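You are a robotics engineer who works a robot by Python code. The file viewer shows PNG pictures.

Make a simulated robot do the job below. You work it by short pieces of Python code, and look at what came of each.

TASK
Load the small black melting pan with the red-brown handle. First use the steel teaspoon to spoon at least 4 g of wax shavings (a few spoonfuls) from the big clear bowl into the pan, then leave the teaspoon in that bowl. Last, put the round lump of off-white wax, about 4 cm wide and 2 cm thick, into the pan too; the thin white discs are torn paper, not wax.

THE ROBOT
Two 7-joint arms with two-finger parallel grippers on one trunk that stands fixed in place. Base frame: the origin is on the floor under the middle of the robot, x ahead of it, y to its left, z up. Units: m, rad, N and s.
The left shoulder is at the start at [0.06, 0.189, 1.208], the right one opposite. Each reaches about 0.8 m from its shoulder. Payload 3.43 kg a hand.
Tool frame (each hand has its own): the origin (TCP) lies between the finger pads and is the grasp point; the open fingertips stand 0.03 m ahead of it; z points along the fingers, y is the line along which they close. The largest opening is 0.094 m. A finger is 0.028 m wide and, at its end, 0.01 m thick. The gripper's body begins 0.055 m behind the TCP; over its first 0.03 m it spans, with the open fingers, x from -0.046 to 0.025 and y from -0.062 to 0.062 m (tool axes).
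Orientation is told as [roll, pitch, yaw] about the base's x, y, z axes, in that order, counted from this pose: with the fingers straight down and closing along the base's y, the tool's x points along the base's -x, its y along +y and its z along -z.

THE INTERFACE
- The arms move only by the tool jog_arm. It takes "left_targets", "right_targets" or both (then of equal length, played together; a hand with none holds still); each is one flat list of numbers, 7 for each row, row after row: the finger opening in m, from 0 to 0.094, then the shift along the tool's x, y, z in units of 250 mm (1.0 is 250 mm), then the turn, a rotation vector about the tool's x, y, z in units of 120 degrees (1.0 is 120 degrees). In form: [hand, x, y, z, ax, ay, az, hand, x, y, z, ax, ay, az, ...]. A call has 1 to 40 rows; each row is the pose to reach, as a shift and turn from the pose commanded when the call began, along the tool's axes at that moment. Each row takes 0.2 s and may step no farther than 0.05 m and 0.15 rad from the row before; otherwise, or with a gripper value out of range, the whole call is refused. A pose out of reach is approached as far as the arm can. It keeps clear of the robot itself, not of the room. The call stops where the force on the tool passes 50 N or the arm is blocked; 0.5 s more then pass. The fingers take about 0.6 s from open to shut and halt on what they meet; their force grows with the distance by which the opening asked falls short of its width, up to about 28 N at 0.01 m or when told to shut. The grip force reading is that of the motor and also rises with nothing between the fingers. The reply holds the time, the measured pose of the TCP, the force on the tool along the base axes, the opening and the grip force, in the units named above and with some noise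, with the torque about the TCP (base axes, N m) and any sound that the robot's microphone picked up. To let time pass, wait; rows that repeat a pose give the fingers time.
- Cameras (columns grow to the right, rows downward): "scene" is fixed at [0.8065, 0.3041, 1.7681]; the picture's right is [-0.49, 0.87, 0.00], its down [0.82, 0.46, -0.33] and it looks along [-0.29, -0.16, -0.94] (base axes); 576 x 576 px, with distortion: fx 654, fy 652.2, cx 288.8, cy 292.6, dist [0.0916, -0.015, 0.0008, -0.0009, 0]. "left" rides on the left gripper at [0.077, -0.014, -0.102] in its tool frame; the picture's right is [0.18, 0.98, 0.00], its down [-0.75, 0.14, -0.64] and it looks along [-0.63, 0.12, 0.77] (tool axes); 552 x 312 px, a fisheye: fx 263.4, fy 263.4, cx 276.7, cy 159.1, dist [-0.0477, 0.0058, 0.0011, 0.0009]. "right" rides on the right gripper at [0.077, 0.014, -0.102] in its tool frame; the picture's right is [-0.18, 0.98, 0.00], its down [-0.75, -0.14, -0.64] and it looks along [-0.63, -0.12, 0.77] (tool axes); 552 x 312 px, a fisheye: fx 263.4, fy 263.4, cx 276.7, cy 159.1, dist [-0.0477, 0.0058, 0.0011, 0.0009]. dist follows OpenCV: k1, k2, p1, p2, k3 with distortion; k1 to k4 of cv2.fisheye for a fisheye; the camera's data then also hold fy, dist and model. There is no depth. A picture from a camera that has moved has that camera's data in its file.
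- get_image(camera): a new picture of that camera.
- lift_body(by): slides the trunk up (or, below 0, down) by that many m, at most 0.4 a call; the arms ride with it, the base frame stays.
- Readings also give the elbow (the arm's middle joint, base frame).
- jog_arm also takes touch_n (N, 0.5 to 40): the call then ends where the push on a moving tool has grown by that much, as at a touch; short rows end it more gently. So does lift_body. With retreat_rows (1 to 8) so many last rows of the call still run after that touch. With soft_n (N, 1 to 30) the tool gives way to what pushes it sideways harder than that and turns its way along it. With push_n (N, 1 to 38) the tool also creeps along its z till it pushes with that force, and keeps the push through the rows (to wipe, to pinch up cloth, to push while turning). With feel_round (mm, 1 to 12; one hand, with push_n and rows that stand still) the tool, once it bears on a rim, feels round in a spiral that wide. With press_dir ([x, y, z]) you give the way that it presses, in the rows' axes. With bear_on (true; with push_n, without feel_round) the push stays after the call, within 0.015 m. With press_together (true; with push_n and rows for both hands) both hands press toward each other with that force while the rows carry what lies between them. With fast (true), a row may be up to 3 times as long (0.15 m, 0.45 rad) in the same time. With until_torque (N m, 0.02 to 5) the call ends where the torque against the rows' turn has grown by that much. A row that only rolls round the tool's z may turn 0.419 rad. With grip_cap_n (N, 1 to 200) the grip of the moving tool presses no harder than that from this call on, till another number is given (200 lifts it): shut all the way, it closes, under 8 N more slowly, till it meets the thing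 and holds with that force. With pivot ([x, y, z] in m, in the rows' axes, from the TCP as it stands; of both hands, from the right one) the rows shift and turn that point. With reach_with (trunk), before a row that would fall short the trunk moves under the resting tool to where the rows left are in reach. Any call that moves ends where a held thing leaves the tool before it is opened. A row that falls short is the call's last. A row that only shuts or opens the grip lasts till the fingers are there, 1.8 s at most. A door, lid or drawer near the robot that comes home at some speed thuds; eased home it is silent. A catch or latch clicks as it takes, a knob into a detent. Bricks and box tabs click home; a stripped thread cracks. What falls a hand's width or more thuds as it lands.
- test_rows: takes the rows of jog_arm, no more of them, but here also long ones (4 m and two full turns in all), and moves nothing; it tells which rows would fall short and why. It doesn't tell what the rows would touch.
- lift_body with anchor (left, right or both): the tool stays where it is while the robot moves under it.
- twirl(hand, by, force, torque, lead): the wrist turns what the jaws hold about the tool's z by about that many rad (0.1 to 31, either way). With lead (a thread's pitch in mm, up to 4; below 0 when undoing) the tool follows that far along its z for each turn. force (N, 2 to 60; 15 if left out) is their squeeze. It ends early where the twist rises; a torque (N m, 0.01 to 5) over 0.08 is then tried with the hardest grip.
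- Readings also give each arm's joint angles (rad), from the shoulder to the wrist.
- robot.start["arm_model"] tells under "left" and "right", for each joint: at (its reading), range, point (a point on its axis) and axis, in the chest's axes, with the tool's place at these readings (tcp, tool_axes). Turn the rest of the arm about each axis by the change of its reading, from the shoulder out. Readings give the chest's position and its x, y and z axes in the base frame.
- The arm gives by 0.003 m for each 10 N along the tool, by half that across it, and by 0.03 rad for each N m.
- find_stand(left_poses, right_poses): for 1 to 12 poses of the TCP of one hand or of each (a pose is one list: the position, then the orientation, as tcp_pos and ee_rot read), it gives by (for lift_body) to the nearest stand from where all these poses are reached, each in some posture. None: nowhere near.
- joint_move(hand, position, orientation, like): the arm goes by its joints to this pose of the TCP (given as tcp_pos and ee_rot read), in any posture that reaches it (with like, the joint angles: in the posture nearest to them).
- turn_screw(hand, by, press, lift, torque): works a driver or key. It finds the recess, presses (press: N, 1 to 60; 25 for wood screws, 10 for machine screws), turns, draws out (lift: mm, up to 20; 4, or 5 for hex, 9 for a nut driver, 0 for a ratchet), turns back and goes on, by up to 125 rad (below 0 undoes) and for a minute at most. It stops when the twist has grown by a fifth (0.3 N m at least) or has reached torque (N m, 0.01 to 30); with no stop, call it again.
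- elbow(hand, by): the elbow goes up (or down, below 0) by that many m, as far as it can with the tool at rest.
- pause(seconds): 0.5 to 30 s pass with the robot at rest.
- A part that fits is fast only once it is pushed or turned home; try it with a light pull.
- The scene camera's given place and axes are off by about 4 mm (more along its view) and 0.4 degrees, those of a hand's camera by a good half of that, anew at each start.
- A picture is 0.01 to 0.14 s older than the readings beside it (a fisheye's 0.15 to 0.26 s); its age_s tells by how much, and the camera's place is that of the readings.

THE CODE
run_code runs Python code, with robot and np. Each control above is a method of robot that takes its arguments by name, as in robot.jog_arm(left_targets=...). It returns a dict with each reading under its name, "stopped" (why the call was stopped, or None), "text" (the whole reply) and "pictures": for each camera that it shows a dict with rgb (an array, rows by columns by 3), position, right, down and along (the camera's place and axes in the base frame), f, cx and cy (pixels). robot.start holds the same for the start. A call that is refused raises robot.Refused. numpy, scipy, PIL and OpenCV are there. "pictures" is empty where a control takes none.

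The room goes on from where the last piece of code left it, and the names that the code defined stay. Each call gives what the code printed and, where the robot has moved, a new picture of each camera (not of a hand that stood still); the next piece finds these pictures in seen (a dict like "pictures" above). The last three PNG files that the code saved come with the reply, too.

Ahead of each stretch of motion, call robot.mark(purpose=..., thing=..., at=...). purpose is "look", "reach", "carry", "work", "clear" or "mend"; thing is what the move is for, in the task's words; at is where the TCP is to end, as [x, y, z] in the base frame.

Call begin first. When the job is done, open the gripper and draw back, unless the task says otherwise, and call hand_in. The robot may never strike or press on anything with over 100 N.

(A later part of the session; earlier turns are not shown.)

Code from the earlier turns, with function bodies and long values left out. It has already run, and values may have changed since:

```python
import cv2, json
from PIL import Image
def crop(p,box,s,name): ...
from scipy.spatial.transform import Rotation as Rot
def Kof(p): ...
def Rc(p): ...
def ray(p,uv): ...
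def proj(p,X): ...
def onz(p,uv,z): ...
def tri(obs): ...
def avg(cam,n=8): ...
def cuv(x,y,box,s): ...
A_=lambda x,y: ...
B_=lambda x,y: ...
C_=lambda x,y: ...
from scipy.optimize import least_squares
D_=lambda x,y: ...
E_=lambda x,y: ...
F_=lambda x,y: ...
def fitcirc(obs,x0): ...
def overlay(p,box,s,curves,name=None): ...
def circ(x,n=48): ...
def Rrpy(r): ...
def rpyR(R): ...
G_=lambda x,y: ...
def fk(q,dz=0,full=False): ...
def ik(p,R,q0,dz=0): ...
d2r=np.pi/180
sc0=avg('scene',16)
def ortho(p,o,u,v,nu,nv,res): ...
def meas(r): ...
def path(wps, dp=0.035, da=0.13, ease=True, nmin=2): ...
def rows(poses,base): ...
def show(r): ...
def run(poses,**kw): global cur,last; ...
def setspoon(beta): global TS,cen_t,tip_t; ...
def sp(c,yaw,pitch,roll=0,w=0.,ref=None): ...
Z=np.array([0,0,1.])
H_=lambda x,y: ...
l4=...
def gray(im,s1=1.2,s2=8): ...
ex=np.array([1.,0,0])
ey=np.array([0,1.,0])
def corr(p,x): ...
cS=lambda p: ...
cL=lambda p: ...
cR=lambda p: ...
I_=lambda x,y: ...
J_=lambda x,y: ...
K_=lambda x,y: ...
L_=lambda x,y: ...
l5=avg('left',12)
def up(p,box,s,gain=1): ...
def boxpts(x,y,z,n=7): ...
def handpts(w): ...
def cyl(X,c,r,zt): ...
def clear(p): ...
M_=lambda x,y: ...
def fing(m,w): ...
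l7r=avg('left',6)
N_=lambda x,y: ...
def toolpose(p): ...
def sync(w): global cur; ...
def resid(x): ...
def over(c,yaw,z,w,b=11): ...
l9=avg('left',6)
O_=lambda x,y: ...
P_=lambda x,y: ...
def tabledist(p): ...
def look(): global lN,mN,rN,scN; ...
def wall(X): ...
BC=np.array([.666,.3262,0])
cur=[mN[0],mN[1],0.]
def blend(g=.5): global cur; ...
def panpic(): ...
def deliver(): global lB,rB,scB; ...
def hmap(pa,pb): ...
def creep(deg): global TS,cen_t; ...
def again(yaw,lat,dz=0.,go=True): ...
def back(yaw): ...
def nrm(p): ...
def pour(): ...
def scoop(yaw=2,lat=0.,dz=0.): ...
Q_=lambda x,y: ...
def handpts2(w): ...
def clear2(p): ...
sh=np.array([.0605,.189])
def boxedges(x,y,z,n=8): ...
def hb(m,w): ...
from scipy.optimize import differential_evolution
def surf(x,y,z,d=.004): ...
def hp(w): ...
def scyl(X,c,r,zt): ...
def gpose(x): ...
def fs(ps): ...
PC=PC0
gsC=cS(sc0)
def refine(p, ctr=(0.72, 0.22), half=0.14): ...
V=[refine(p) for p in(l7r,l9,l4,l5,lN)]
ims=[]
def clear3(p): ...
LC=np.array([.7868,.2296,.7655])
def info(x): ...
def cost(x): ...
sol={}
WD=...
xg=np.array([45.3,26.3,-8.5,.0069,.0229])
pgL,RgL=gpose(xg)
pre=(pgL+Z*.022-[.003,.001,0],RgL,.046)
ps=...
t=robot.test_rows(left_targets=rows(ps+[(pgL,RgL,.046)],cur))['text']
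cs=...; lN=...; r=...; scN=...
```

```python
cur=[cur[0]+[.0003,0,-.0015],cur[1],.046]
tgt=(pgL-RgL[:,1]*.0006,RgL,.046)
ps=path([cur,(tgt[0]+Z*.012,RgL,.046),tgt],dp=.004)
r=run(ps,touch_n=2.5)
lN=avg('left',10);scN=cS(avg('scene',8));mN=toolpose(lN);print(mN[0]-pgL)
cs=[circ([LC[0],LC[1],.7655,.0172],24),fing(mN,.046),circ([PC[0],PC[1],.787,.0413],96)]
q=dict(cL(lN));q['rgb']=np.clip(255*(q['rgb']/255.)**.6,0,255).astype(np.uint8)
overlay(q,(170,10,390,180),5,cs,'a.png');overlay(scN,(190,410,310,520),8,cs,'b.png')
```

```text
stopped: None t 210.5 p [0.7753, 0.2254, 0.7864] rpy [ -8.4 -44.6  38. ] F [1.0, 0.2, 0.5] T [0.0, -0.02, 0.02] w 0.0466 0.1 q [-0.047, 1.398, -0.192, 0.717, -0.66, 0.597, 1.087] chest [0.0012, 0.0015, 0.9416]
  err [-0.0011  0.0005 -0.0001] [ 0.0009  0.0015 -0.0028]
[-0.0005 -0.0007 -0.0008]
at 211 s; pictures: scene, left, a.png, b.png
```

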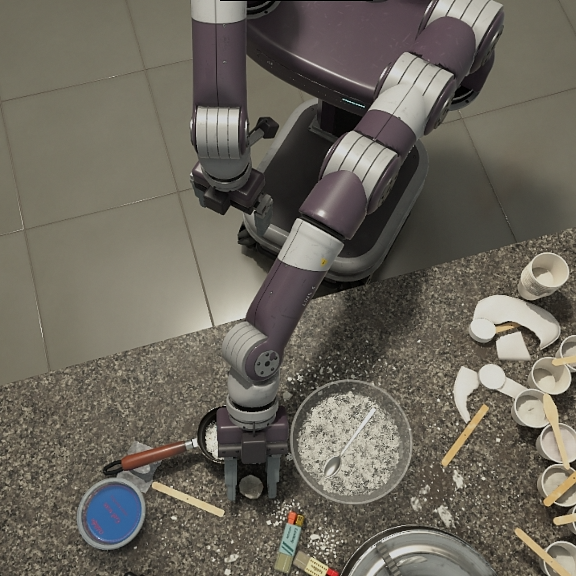

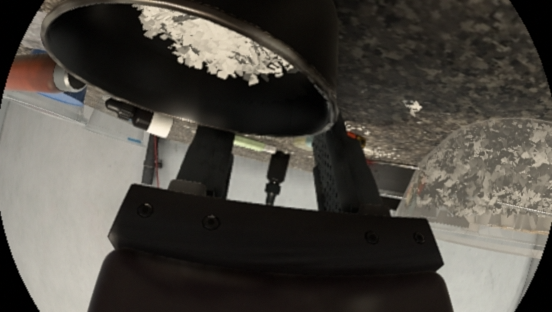

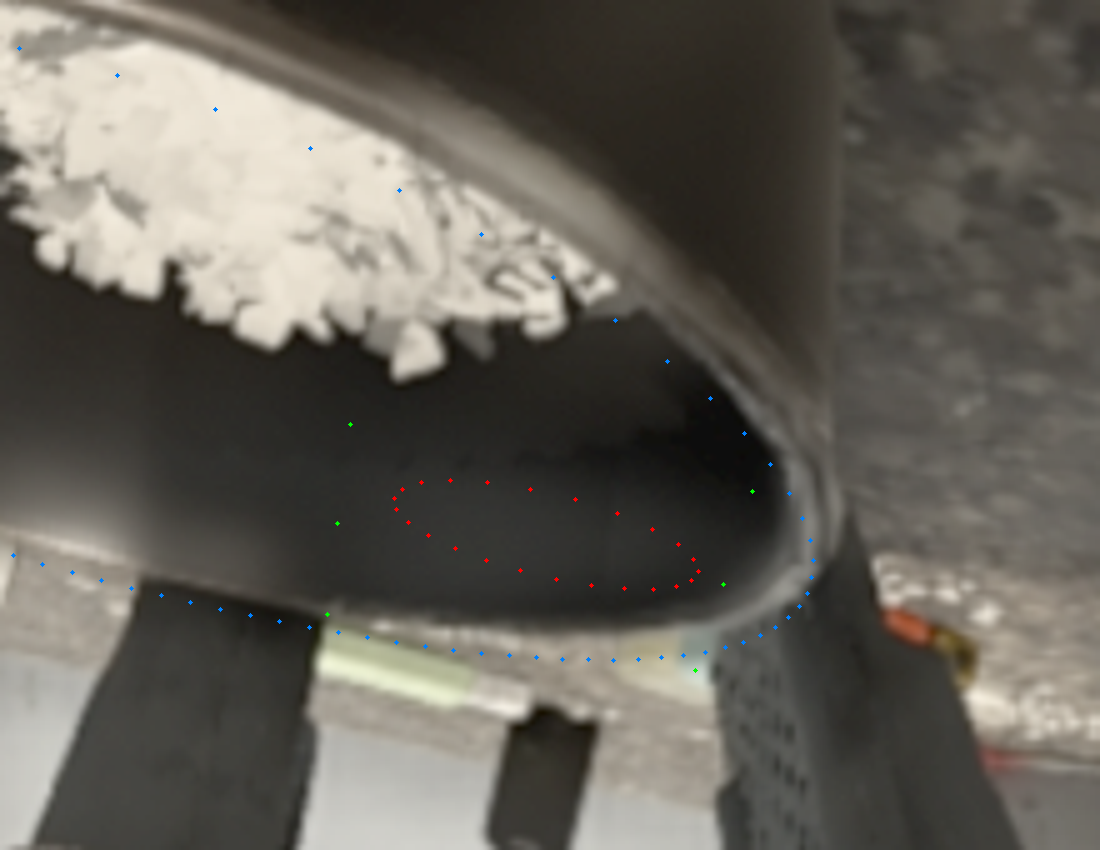

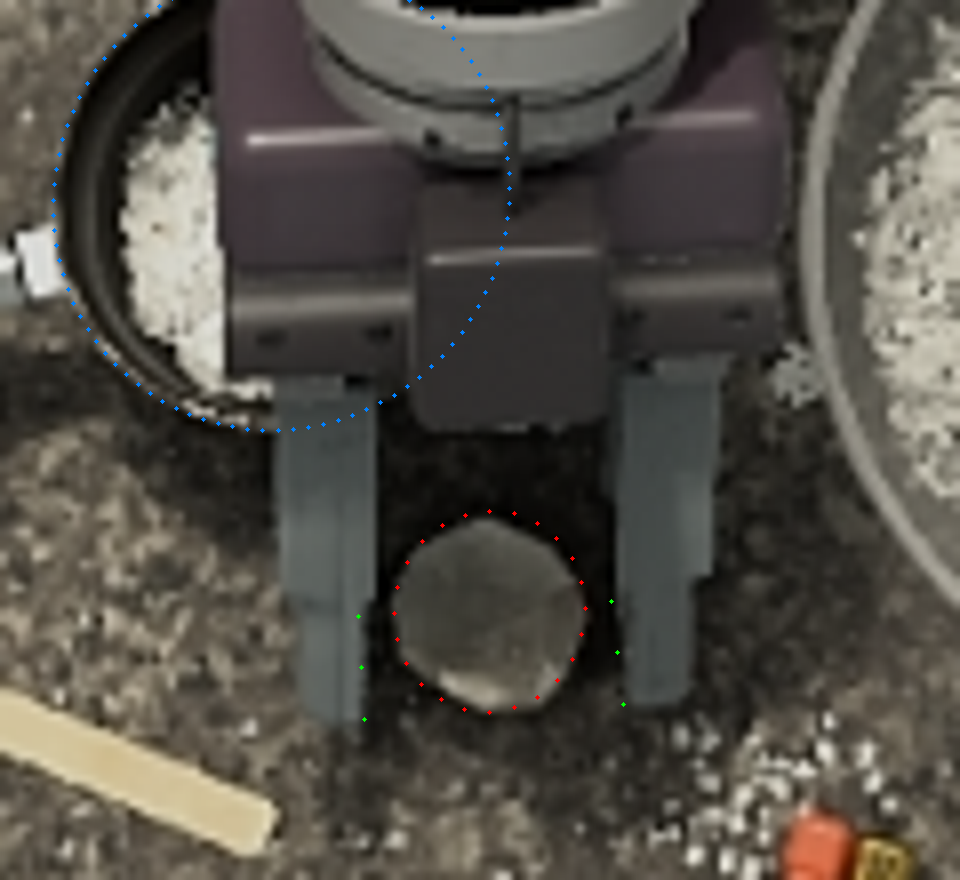

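```python
r=run([(cur[0],cur[1],0.)],grip_cap_n=10);wl=r['left_grip_width']
scN=cS(avg('scene',8));mN=toolpose(avg('left',3))
overlay(scN,(190,410,310,520),8,cs[:1]+cs[2:],'b.png')
# wax level in the pan from the close hand picture
for q_ in[(60,260),(150,290),(260,335),(350,330),(540,325),(400,230),(200,150)]:
    d=ray(cL(lN),cuv(*q_,(170,10),5));o=cL(lN)['position'];ts=np.linspace(.06,.16,200);X=o+np.outer(ts,d);rr=np.hypot(*(X[:,:2]-PC[:2]).T);i=np.where(rr<.035)[0][-1];print(X[i]-[PC[0],PC[1],0],X[rr.argmin()][2].round(3))
lump_t=mN[1].T@(LC-mN[0]);lump_t[1]=0;up_t=mN[1].T@Z;print(lump_t,up_t)
def panwall(X):
    rr=np.hypot(X[:,0]-PC[0],X[:,1]-PC[1]);t=np.linspace(0,1,60);P=np.r_[np.c_[.036+.0035*t,.752+.035*t],[[.0413,.787]]]
    return np.hypot(rr[:,None]-P[:,0],X[:,2][:,None]-P[:,1]).min()
for tilt in(34,38,42):
    for yw_ in(8,16):
        R=Rrpy([0,-tilt*d2r,yw_*d2r])@Rot.from_euler('z',-5*d2r).as_matrix()
        for zt in(.784,.780):
            p=np.array([PC[0]-.002,PC[1],zt])-R@lump_t;X=p+hp(.042)@R.T;print(tilt,yw_,zt,panwall(X).round(4),clear3((p,R,.042))[[0,2]],np.arccos((R@up_t)[2])/d2r,np.linalg.norm((p-R[:,2]*.205)[:2]-sh).round(3))
```

```text
stopped: None t 212.3 p [0.7757, 0.2255, 0.7865] rpy [ -8.3 -44.7  37.9] F [-0.2, 1.2, 1.0] T [0.0, 0.02, -0.04] w 0.0355 8.2 q [-0.047, 1.4, -0.192, 0.712, -0.66, 0.597, 1.086] chest [0.0011, 0.0015, 0.9416]
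  err [-0.0007  0.0006 -0.    ] [ 0.0026  0.0016 -0.0034]
[0.0345 0.0048 0.763 ] 0.776
[0.0321 0.0127 0.7632] 0.776
[0.027  0.0217 0.765 ] 0.777
[0.0217 0.027  0.7634] 0.776
[0.006  0.0344 0.763 ] 0.774
[0.0205 0.028  0.7535] 0.769
[0.0324 0.0124 0.7489] 0.767
[0.0054 0.     0.0231] [-0.7022 -0.1041 -0.7044]
34 8 0.784 0.0027 [0.0478 0.022 ] 11.430310248040666 0.56
34 8 0.78 0.0023 [0.0457 0.018 ] 11.430310248040666 0.56
34 16 0.784 0.0025 [0.0558 0.022 ] 11.430310248040602 0.565
34 16 0.78 0.002 [0.054 0.018] 11.430310248040602 0.565
38 8 0.784 0.0031 [0.0458 0.0216] 7.571636200687874 0.547
38 8 0.78 0.0017 [0.044  0.0176] 7.571636200687874 0.547
38 16 0.784 0.003 [0.0547 0.0216] 7.571636200687874 0.553
38 16 0.78 0.0016 [0.053  0.0176] 7.571636200687874 0.553
42 8 0.784 0.0027 [0.0441 0.0213] 3.9984906272039686 0.535
42 8 0.78 0.0005 [0.0426 0.0173] 3.9984906272039686 0.535
42 16 0.784 0.0026 [0.0537 0.0213] 3.998490627203786 0.542
42 16 0.78 0.0003 [0.0522 0.0173] 3.998490627203786 0.542
at 213 s; pictures: scene, left, b.png
```

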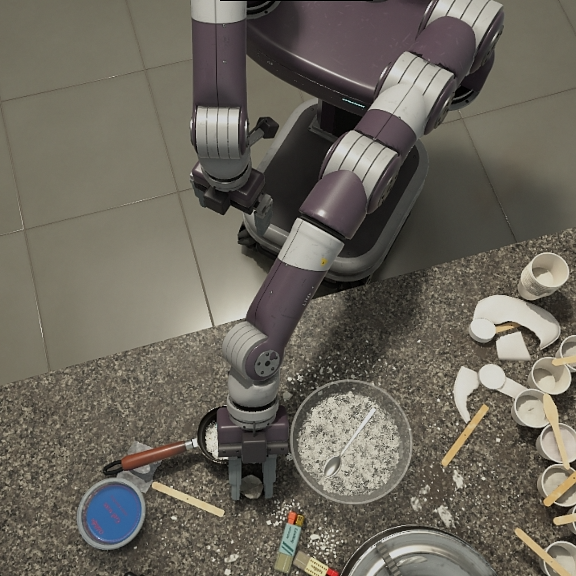

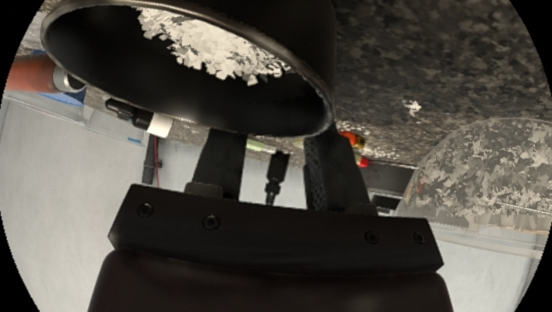

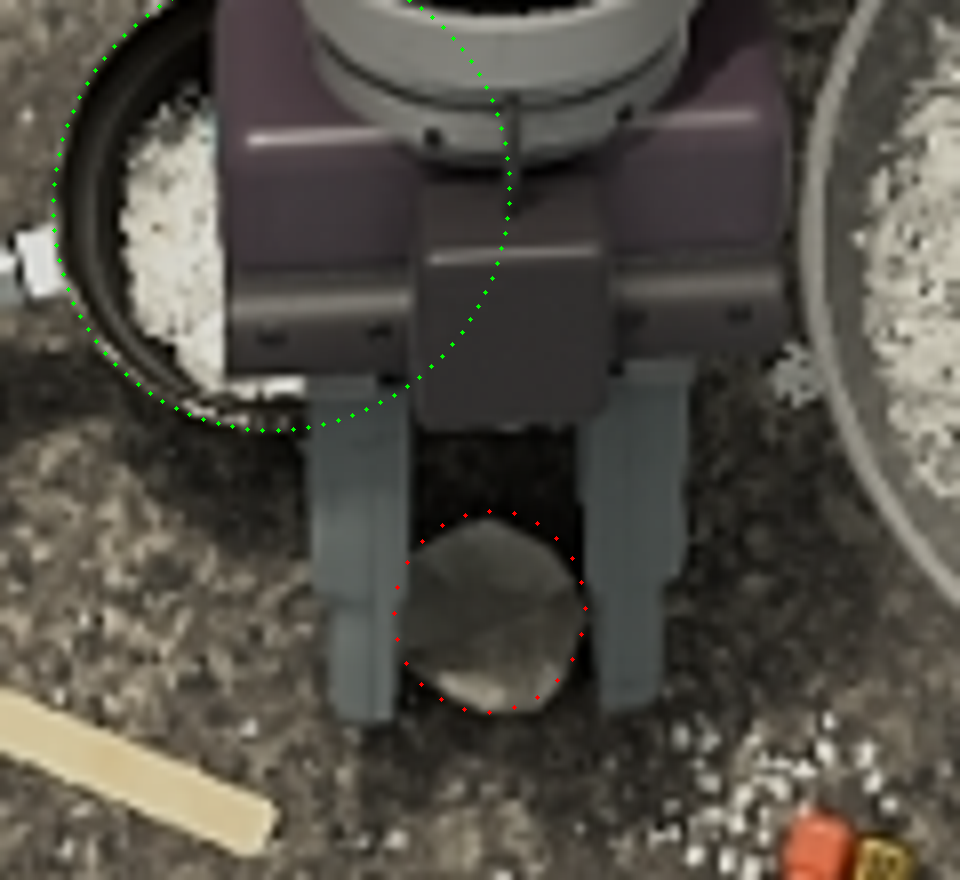

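```python
best=None;H41=hp(.041)
for tilt in(32,34,36,38):
    for sp_ in(0,-2,-4):
        R=Rrpy([0,-tilt*d2r,14*d2r])@Rot.from_euler('z',sp_*d2r).as_matrix()
        for dx in(-.003,-.0015,0,.0015):
            for dy in(-.001,0,.001):
                p=np.array([PC[0]+dx,PC[1]+dy+dx*.25,.7815])-R@lump_t;X=p+H41@R.T;X=X[X[:,2]<.81];c=panwall(X)
                if best is None or c>best[0]: best=(c,tilt,sp_,dx,dy,p,R)
print(best[:5]);pd,Rd=best[5:]
hov=(pd+Z*.02,Rd,0.)
ps=path([cur,(cur[0]+Z*.03+[-.001,0,0],cur[1],0.),(cur[0]+Z*.052+[-.014,-.018,0],Rrpy([0,-42*d2r,23*d2r])@Rot.from_euler('z',-7*d2r).as_matrix(),0.),(pd+Z*.036+[.004,.007,0],Rd,0.),hov],dp=.012,da=.08)
print([clear3((p[0],p[1],.0355))[:2].min().round(3) for p in ps])
t=robot.test_rows(left_targets=rows(ps+[(pd,Rd,0.)],cur))['text'];print(t)
if t.startswith('every'):
    robot.mark(purpose='carry',thing='round lump of off-white wax',at=list(map(float,pd)))
    r=run(ps)
    lN=avg('left',8);scN=cS(avg('scene',8));mN=toolpose(lN);print(mN[0]-cur[0])
    cs=[fing(mN,.036),fing(mN,.057),circ([PC[0],PC[1],.787,.0413],96),fing((pd,Rd),.062)]
    overlay(cL(lN),(170,10,390,180),5,cs,'a.png');overlay(scN,(180,380,280,480),9,cs,'b.png')
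```

```text
(np.float64(0.00400502593478324), 32, 0, -0.003, 0)
[np.float64(0.005), np.float64(0.011), np.float64(0.02), np.float64(0.026), np.float64(0.026), np.float64(0.023), np.float64(0.021), np.float64(0.02), np.float64(0.02), np.float64(0.02), np.float64(0.017), np.float64(0.008), np.float64(0.004)]
every row is in reach
stopped: None t 215.8 p [0.7303, 0.1602, 0.8264] rpy [ -0.2 -31.9  14. ] F [-0.4, 0.2, 0.1] T [0.0, -0.01, 0.0] w 0.0353 8.5 q [-0.096, 1.182, -0.182, 0.909, -0.267, 0.717, 0.494] chest [0.0011, 0.0014, 0.9416]
  err [-0.0023  0.0008  0.0024] [-0.0028  0.0008 -0.0019]
[-0.0012 -0.0003  0.0016]
at 216 s; pictures: scene, left, a.png, b.png
```

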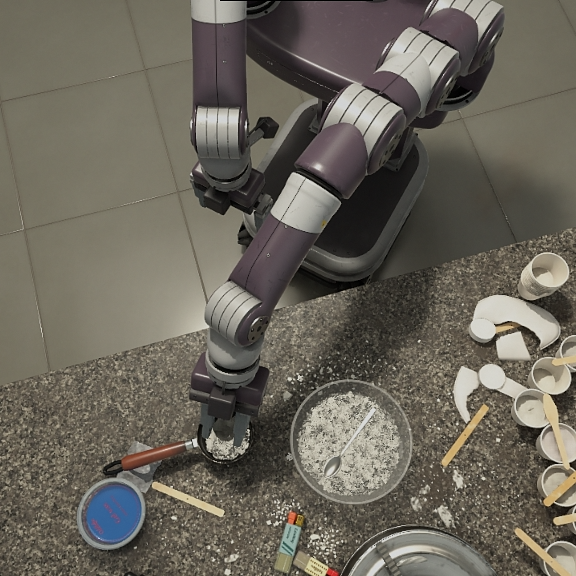

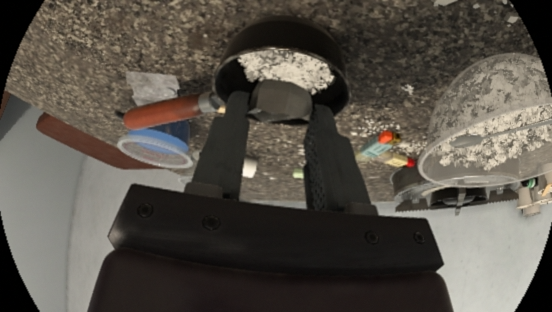

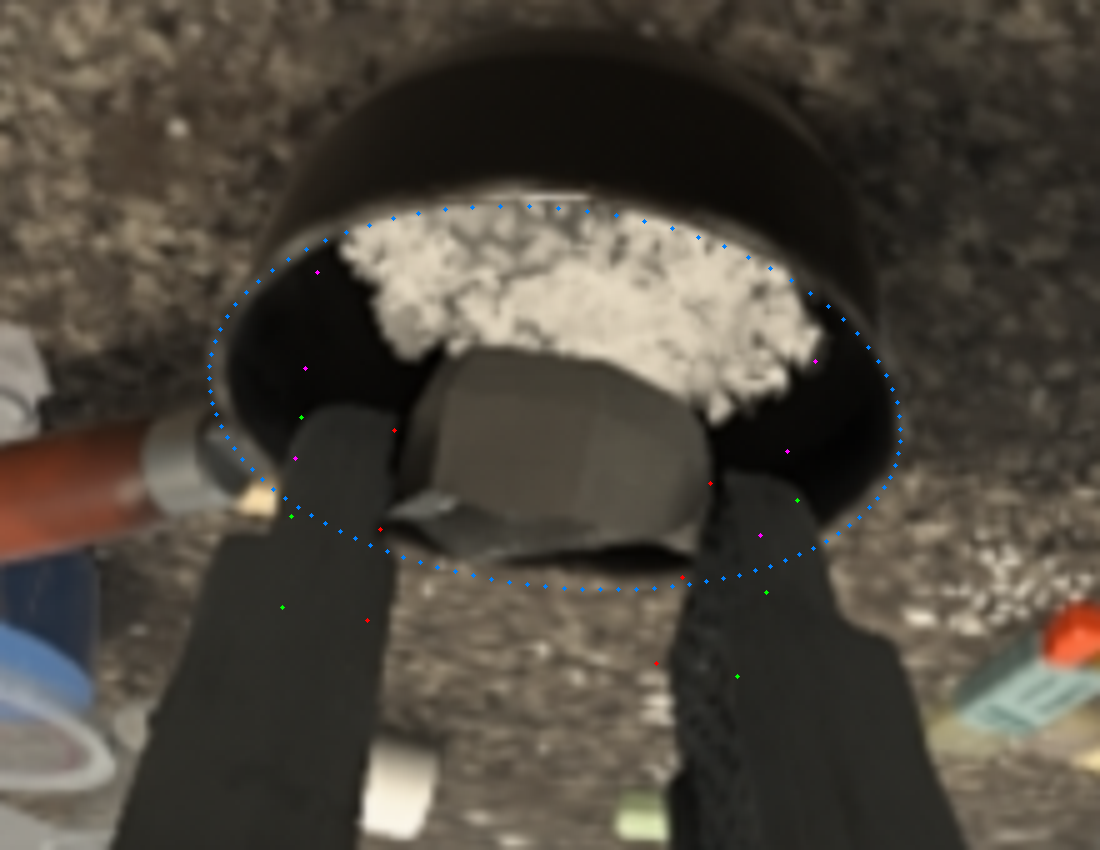

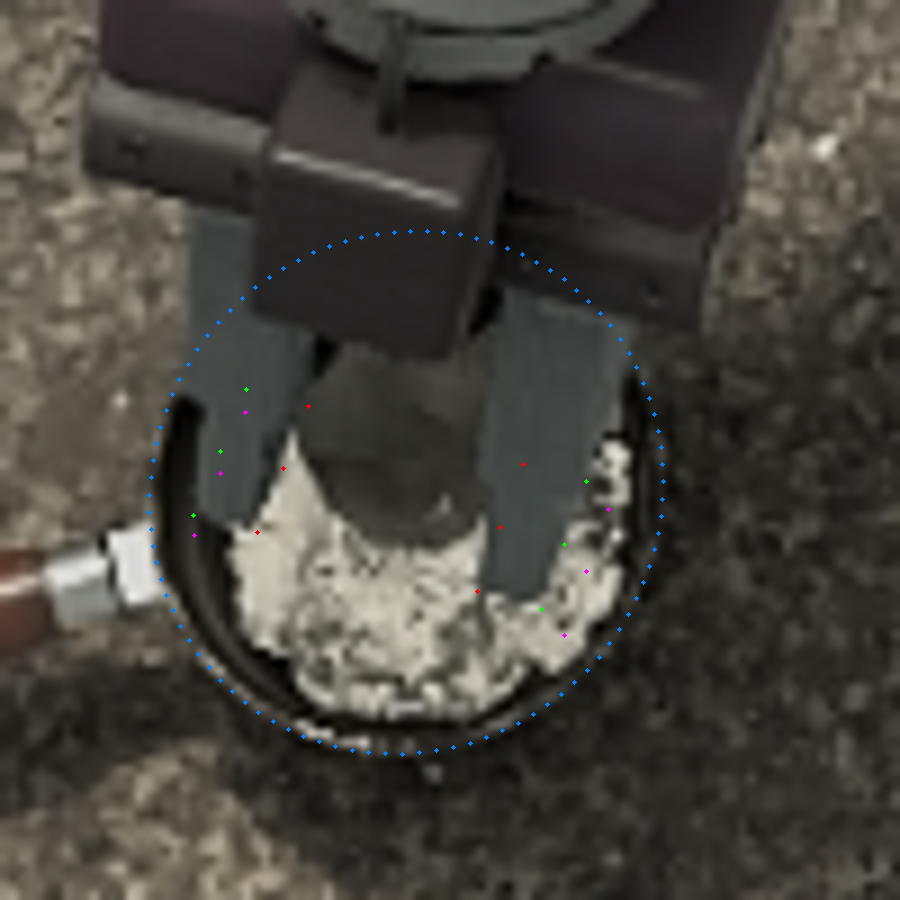

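```python
blend(.7)
r=run(path([cur,(pd,Rd,0.)],dp=.004),touch_n=2)
if r['stopped']: sync(0.)
endp=(np.array([.60,.21,.90]),Rrpy([0,-32*d2r,8*d2r]),.06)
robot.mark(purpose='clear',thing='round lump of off-white wax',at=list(map(float,endp[0])))
r=run([(cur[0],cur[1],.0415)])
lN=avg('left',8);scN=cS(avg('scene',8))
crop(lN,(170,10,390,180),5,'a.png');crop(scN,(180,380,280,480),9,'b.png')
```

```text
stopped: None t 218.2 p [0.7315, 0.1612, 0.802] rpy [ -0.2 -32.3  13.9] F [0.5, 0.6, 0.9] T [0.01, 0.01, -0.01] w 0.0353 8.7 q [-0.096, 1.196, -0.155, 0.929, -0.293, 0.654, 0.524] chest [0.001, 0.0014, 0.9416]
  err [-0.0011  0.0018 -0.002 ] [-0.0014 -0.005  -0.0039]
stopped: None t 218.6 p [0.7317, 0.1608, 0.8016] rpy [  0.6 -32.   13.5] F [0.4, 0.1, -0.3] T [0.0, 0.0, 0.0] w 0.0412 0.0 q [-0.098, 1.203, -0.159, 0.915, -0.3, 0.67, 0.525] chest [0.0012, 0.0014, 0.9415]
  err [-0.0009  0.0014 -0.0024] [ 0.0084  0.0015 -0.003 ]
at 220 s; pictures: scene, left, a.png, b.png
```

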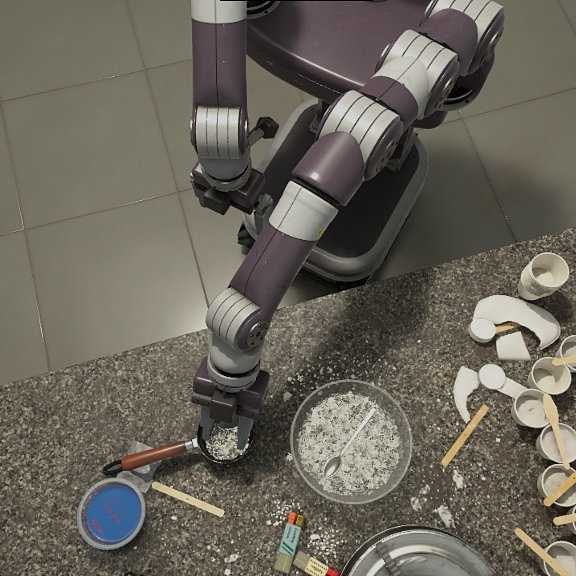

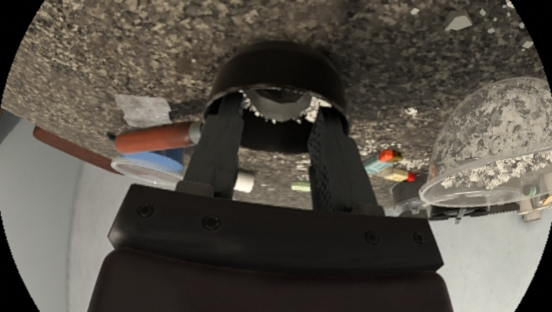

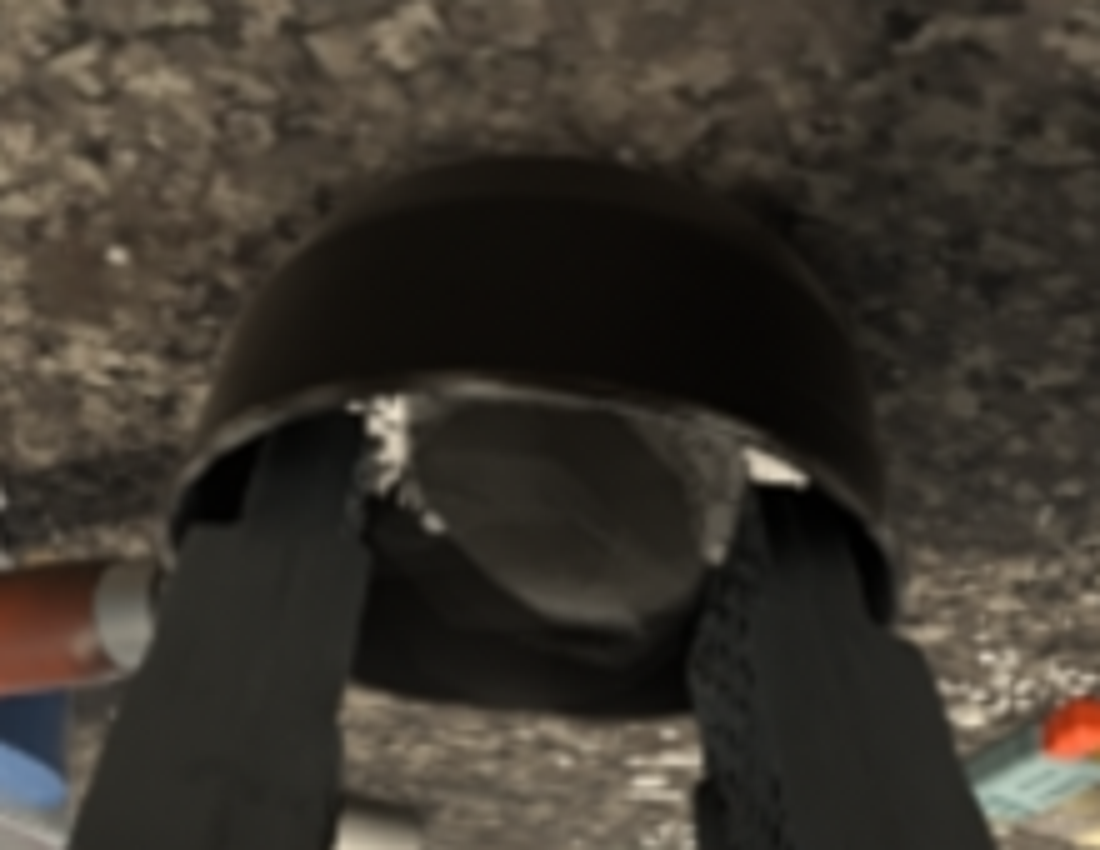

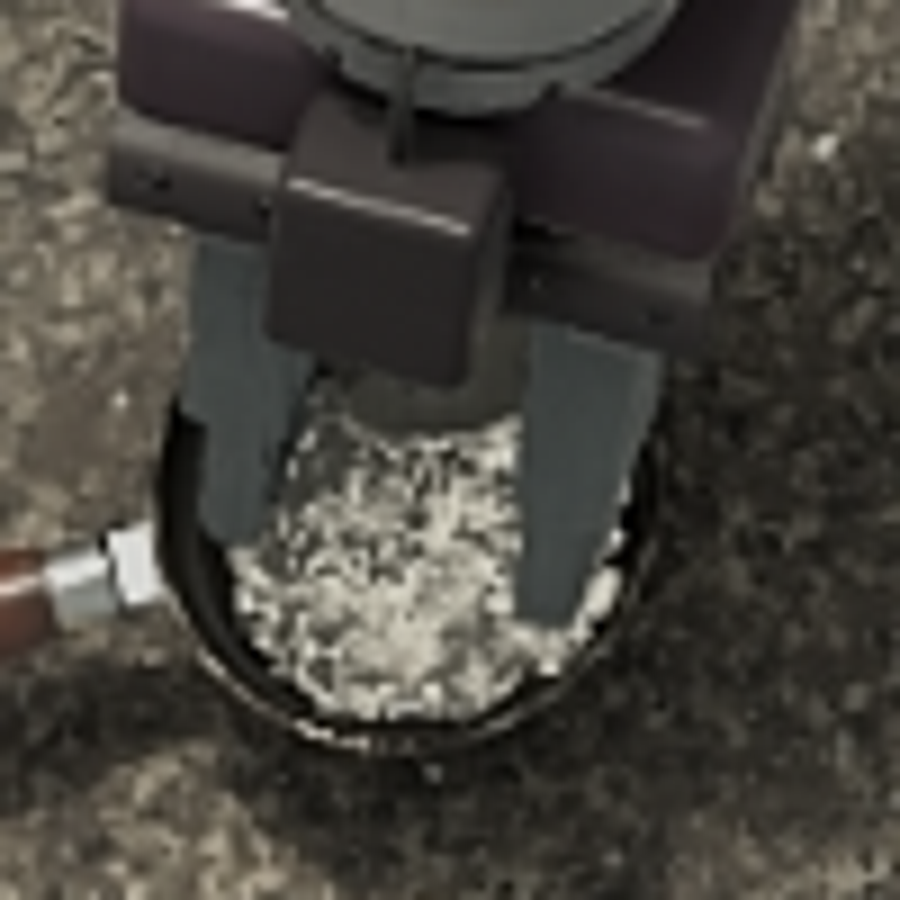

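```python
endp=(np.array([.60,.20,.90]),Rrpy([0,-30*d2r,5*d2r]),.08)
ps=path([cur,(cur[0]+Z*.03,cur[1],.0415),(cur[0]+Z*.06+[-.02,.004,0],cur[1],.0415),endp],dp=.02)
t=robot.test_rows(left_targets=rows(ps,cur))['text'];print(t)
if t.startswith('every'):
    r=run(ps)
lN=avg('left',8);scN=cS(avg('scene',10))
crop(lN,(150,20,370,190),5,'a.png');crop(scN,(180,370,420,520),5,'b.png')
Image.fromarray(np.vstack([up(sc0,(60,250,576,576),2.2),up(scN,(60,250,576,576),2.2)])).save('c.png')
```

```text
every row is in reach
stopped: None t 223.3 p [0.5989, 0.2, 0.8984] rpy [  0.2 -30.3   5. ] F [-0.8, 1.3, 0.3] T [-0.01, 0.0, 0.0] w 0.0807 0.0 q [0.005, 0.545, -0.04, 1.66, -0.103, 0.45, 0.164] chest [0.0006, 0.0016, 0.9416]
  err [-0.0011  0.     -0.0016] [ 0.0031 -0.0052  0.0022]
at 224 s; pictures: scene, left, a.png, b.png, c.png
```

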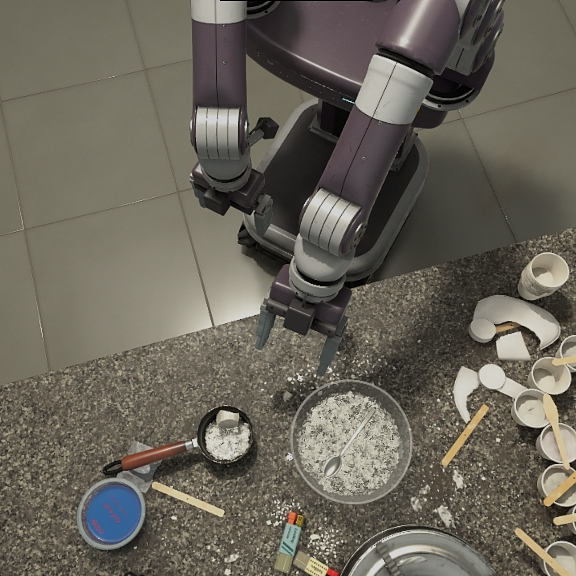

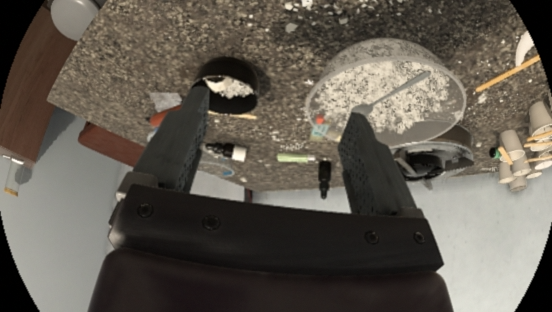

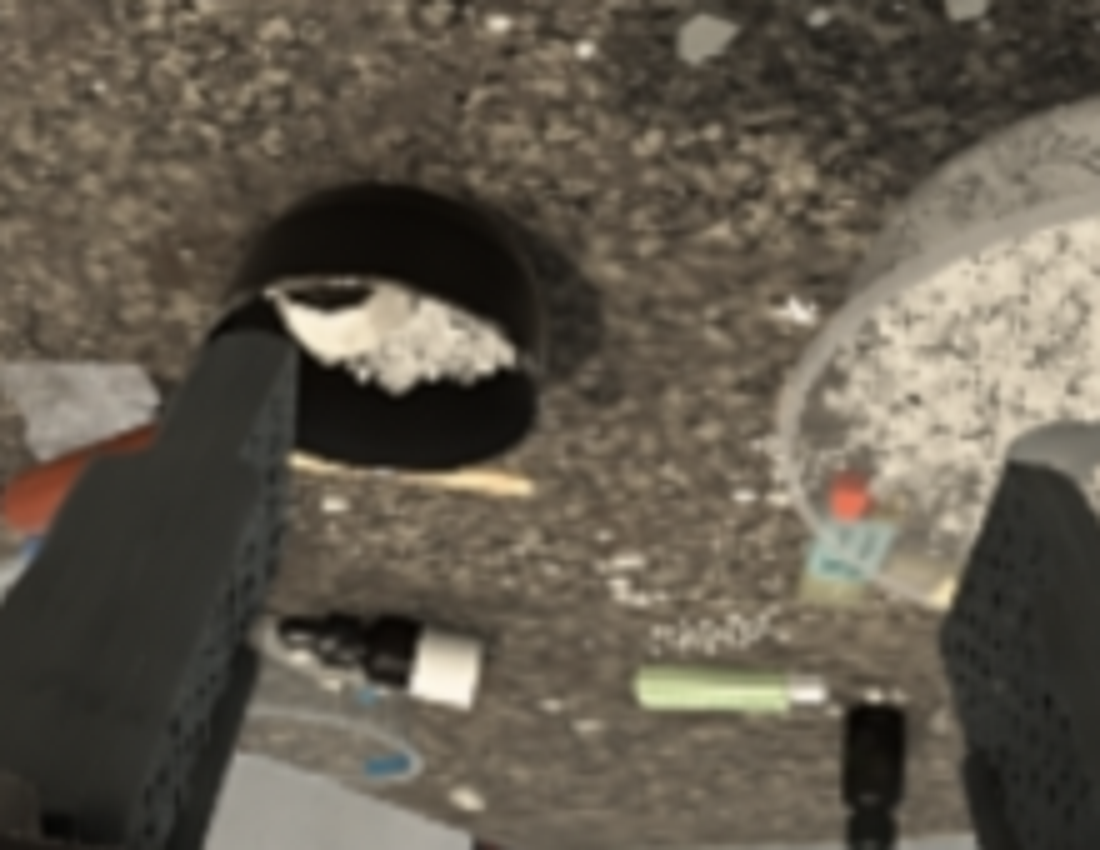

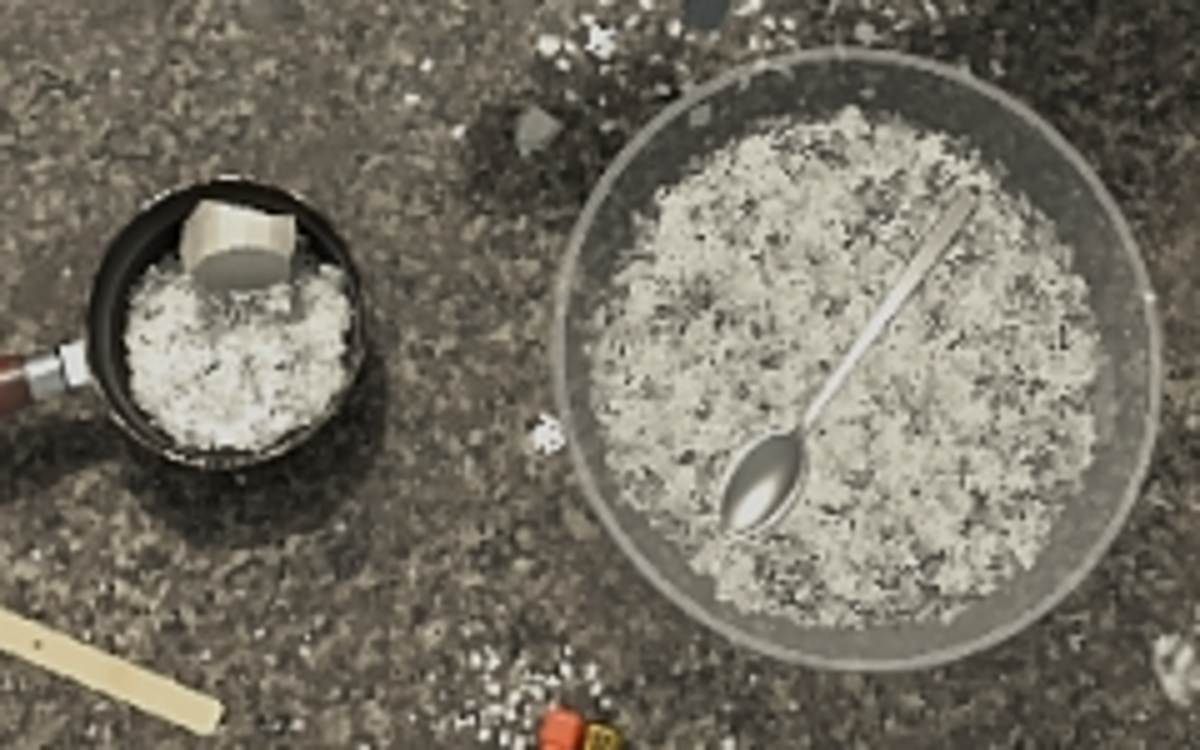

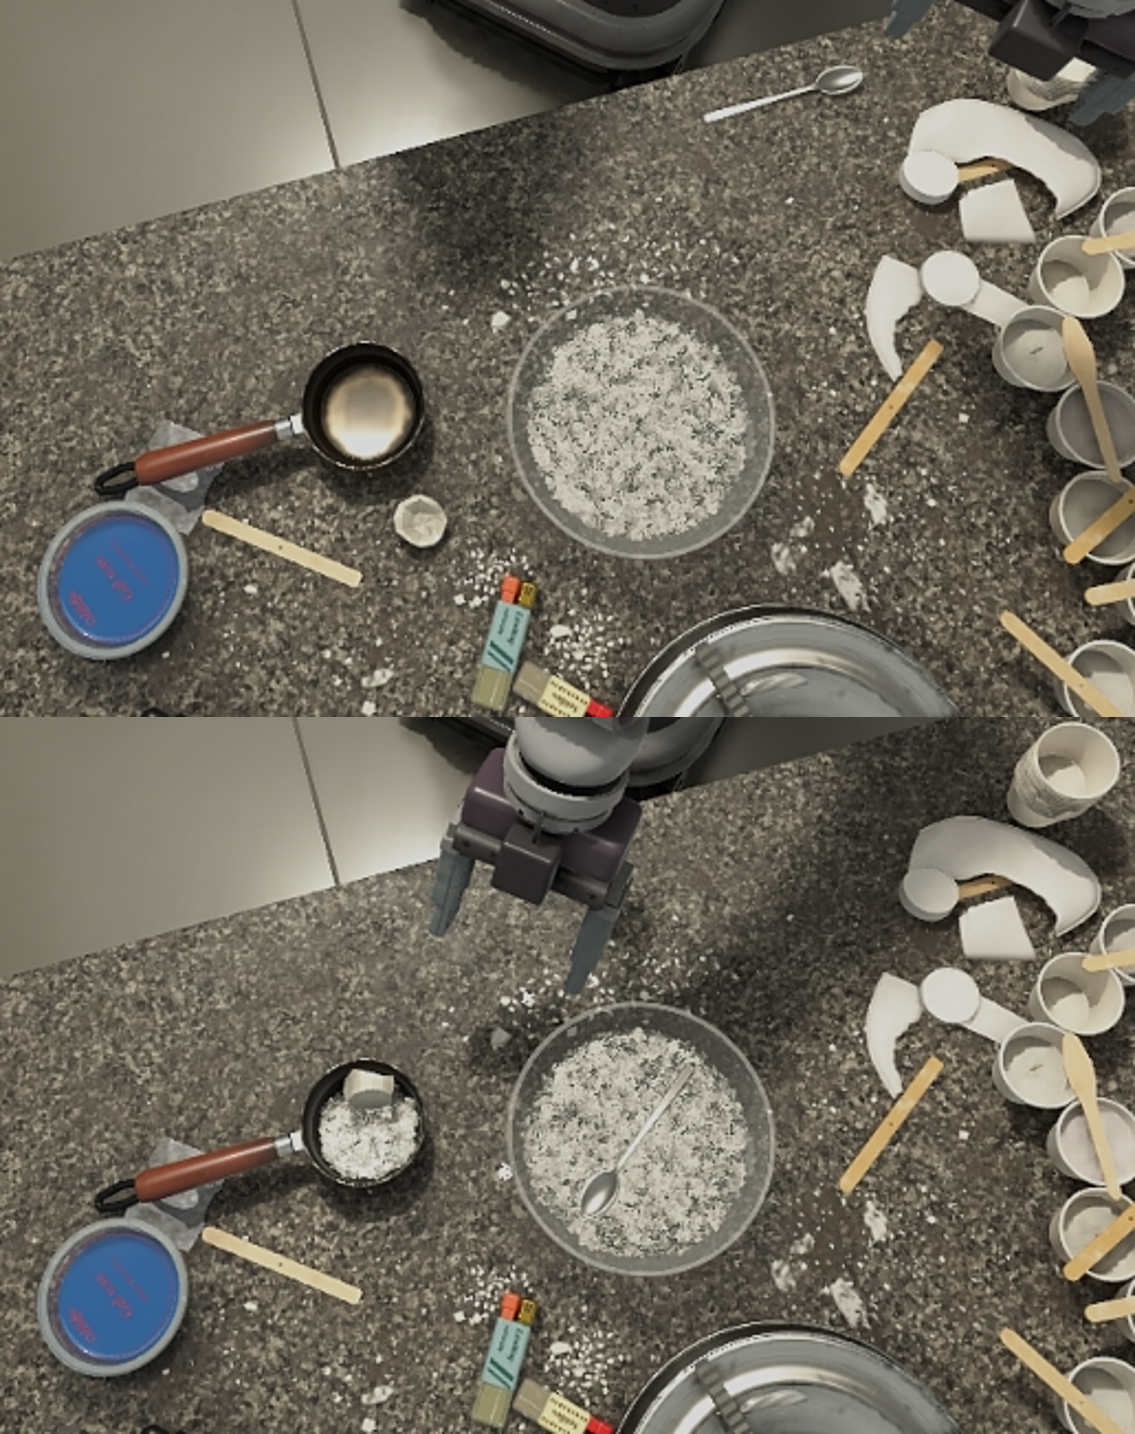

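```python
pv=refine(lN);U_=lambda x,y:cuv(x,y,(150,20),5)
print(tri([(scN,F_(243,248)),(pv,U_(335,361))]),tri([(scN,F_(243,207)),(pv,U_(322,310))]))
print(onz(scN,F_(240,245),.773)-PC)
s2_=cS(avg('scene',10));print(np.abs(s2_['rgb'][405:465,200:255].astype(float)-scN['rgb'][405:465,200:255]).mean())
Image.fromarray(np.hstack([overlay(pv,(185,50,265,120),10,[circ([PC[0],PC[1],.787,.0413])]),up(s2_,(192,400,262,470),10)])).save('a.png')
```

```text
69 [ 0.0001  0.0001  0.0005 -0.0024  0.003   0.0003]
(array([0.7232, 0.1553, 0.7929]), [array([-0.8, -0.4]), array([1.2, 0. ])]) (array([0.7125, 0.1496, 0.7877]), [array([-0.1, -0. ]), array([0.1, 0. ])])
[-0.0219 -0.0096  0.773 ]
0.26707070707070707
at 224 s; pictures: a.png
```

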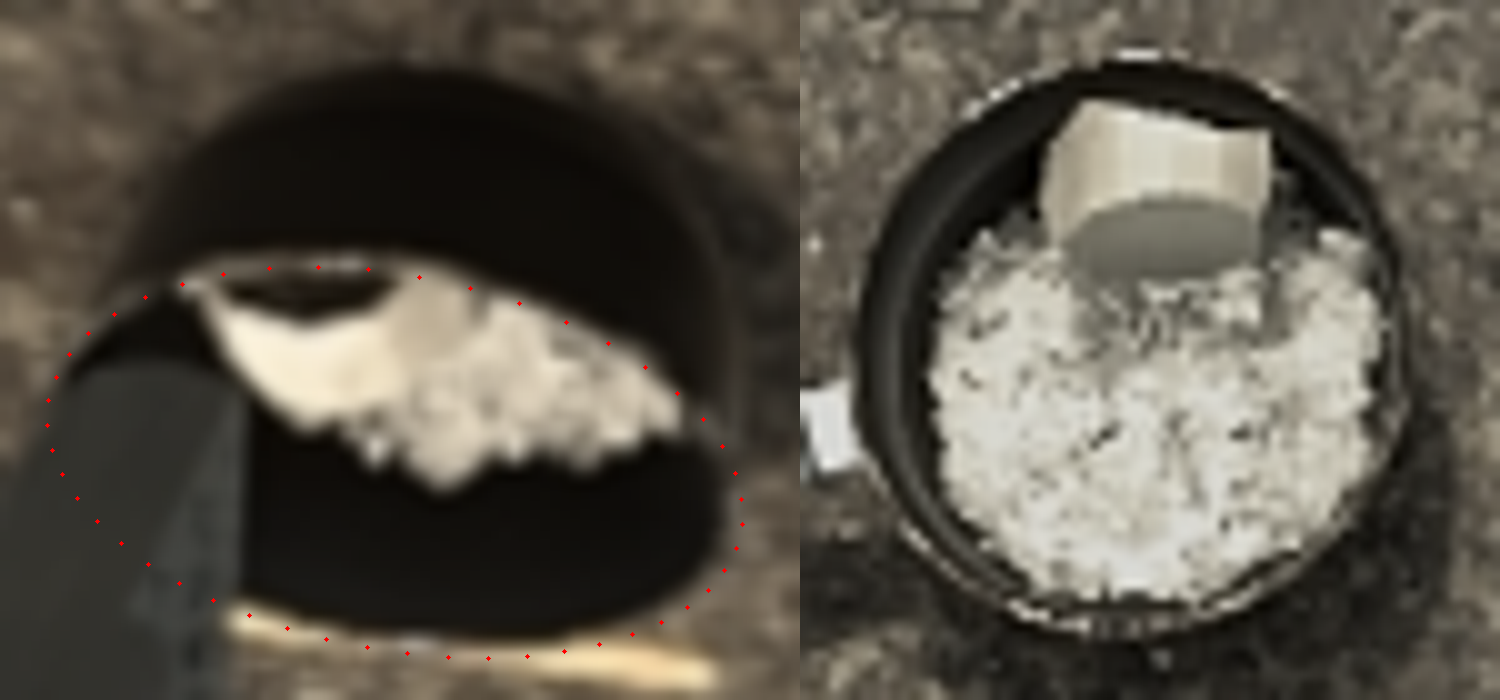

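Request:
hand_in()

```text
Handed in.
```

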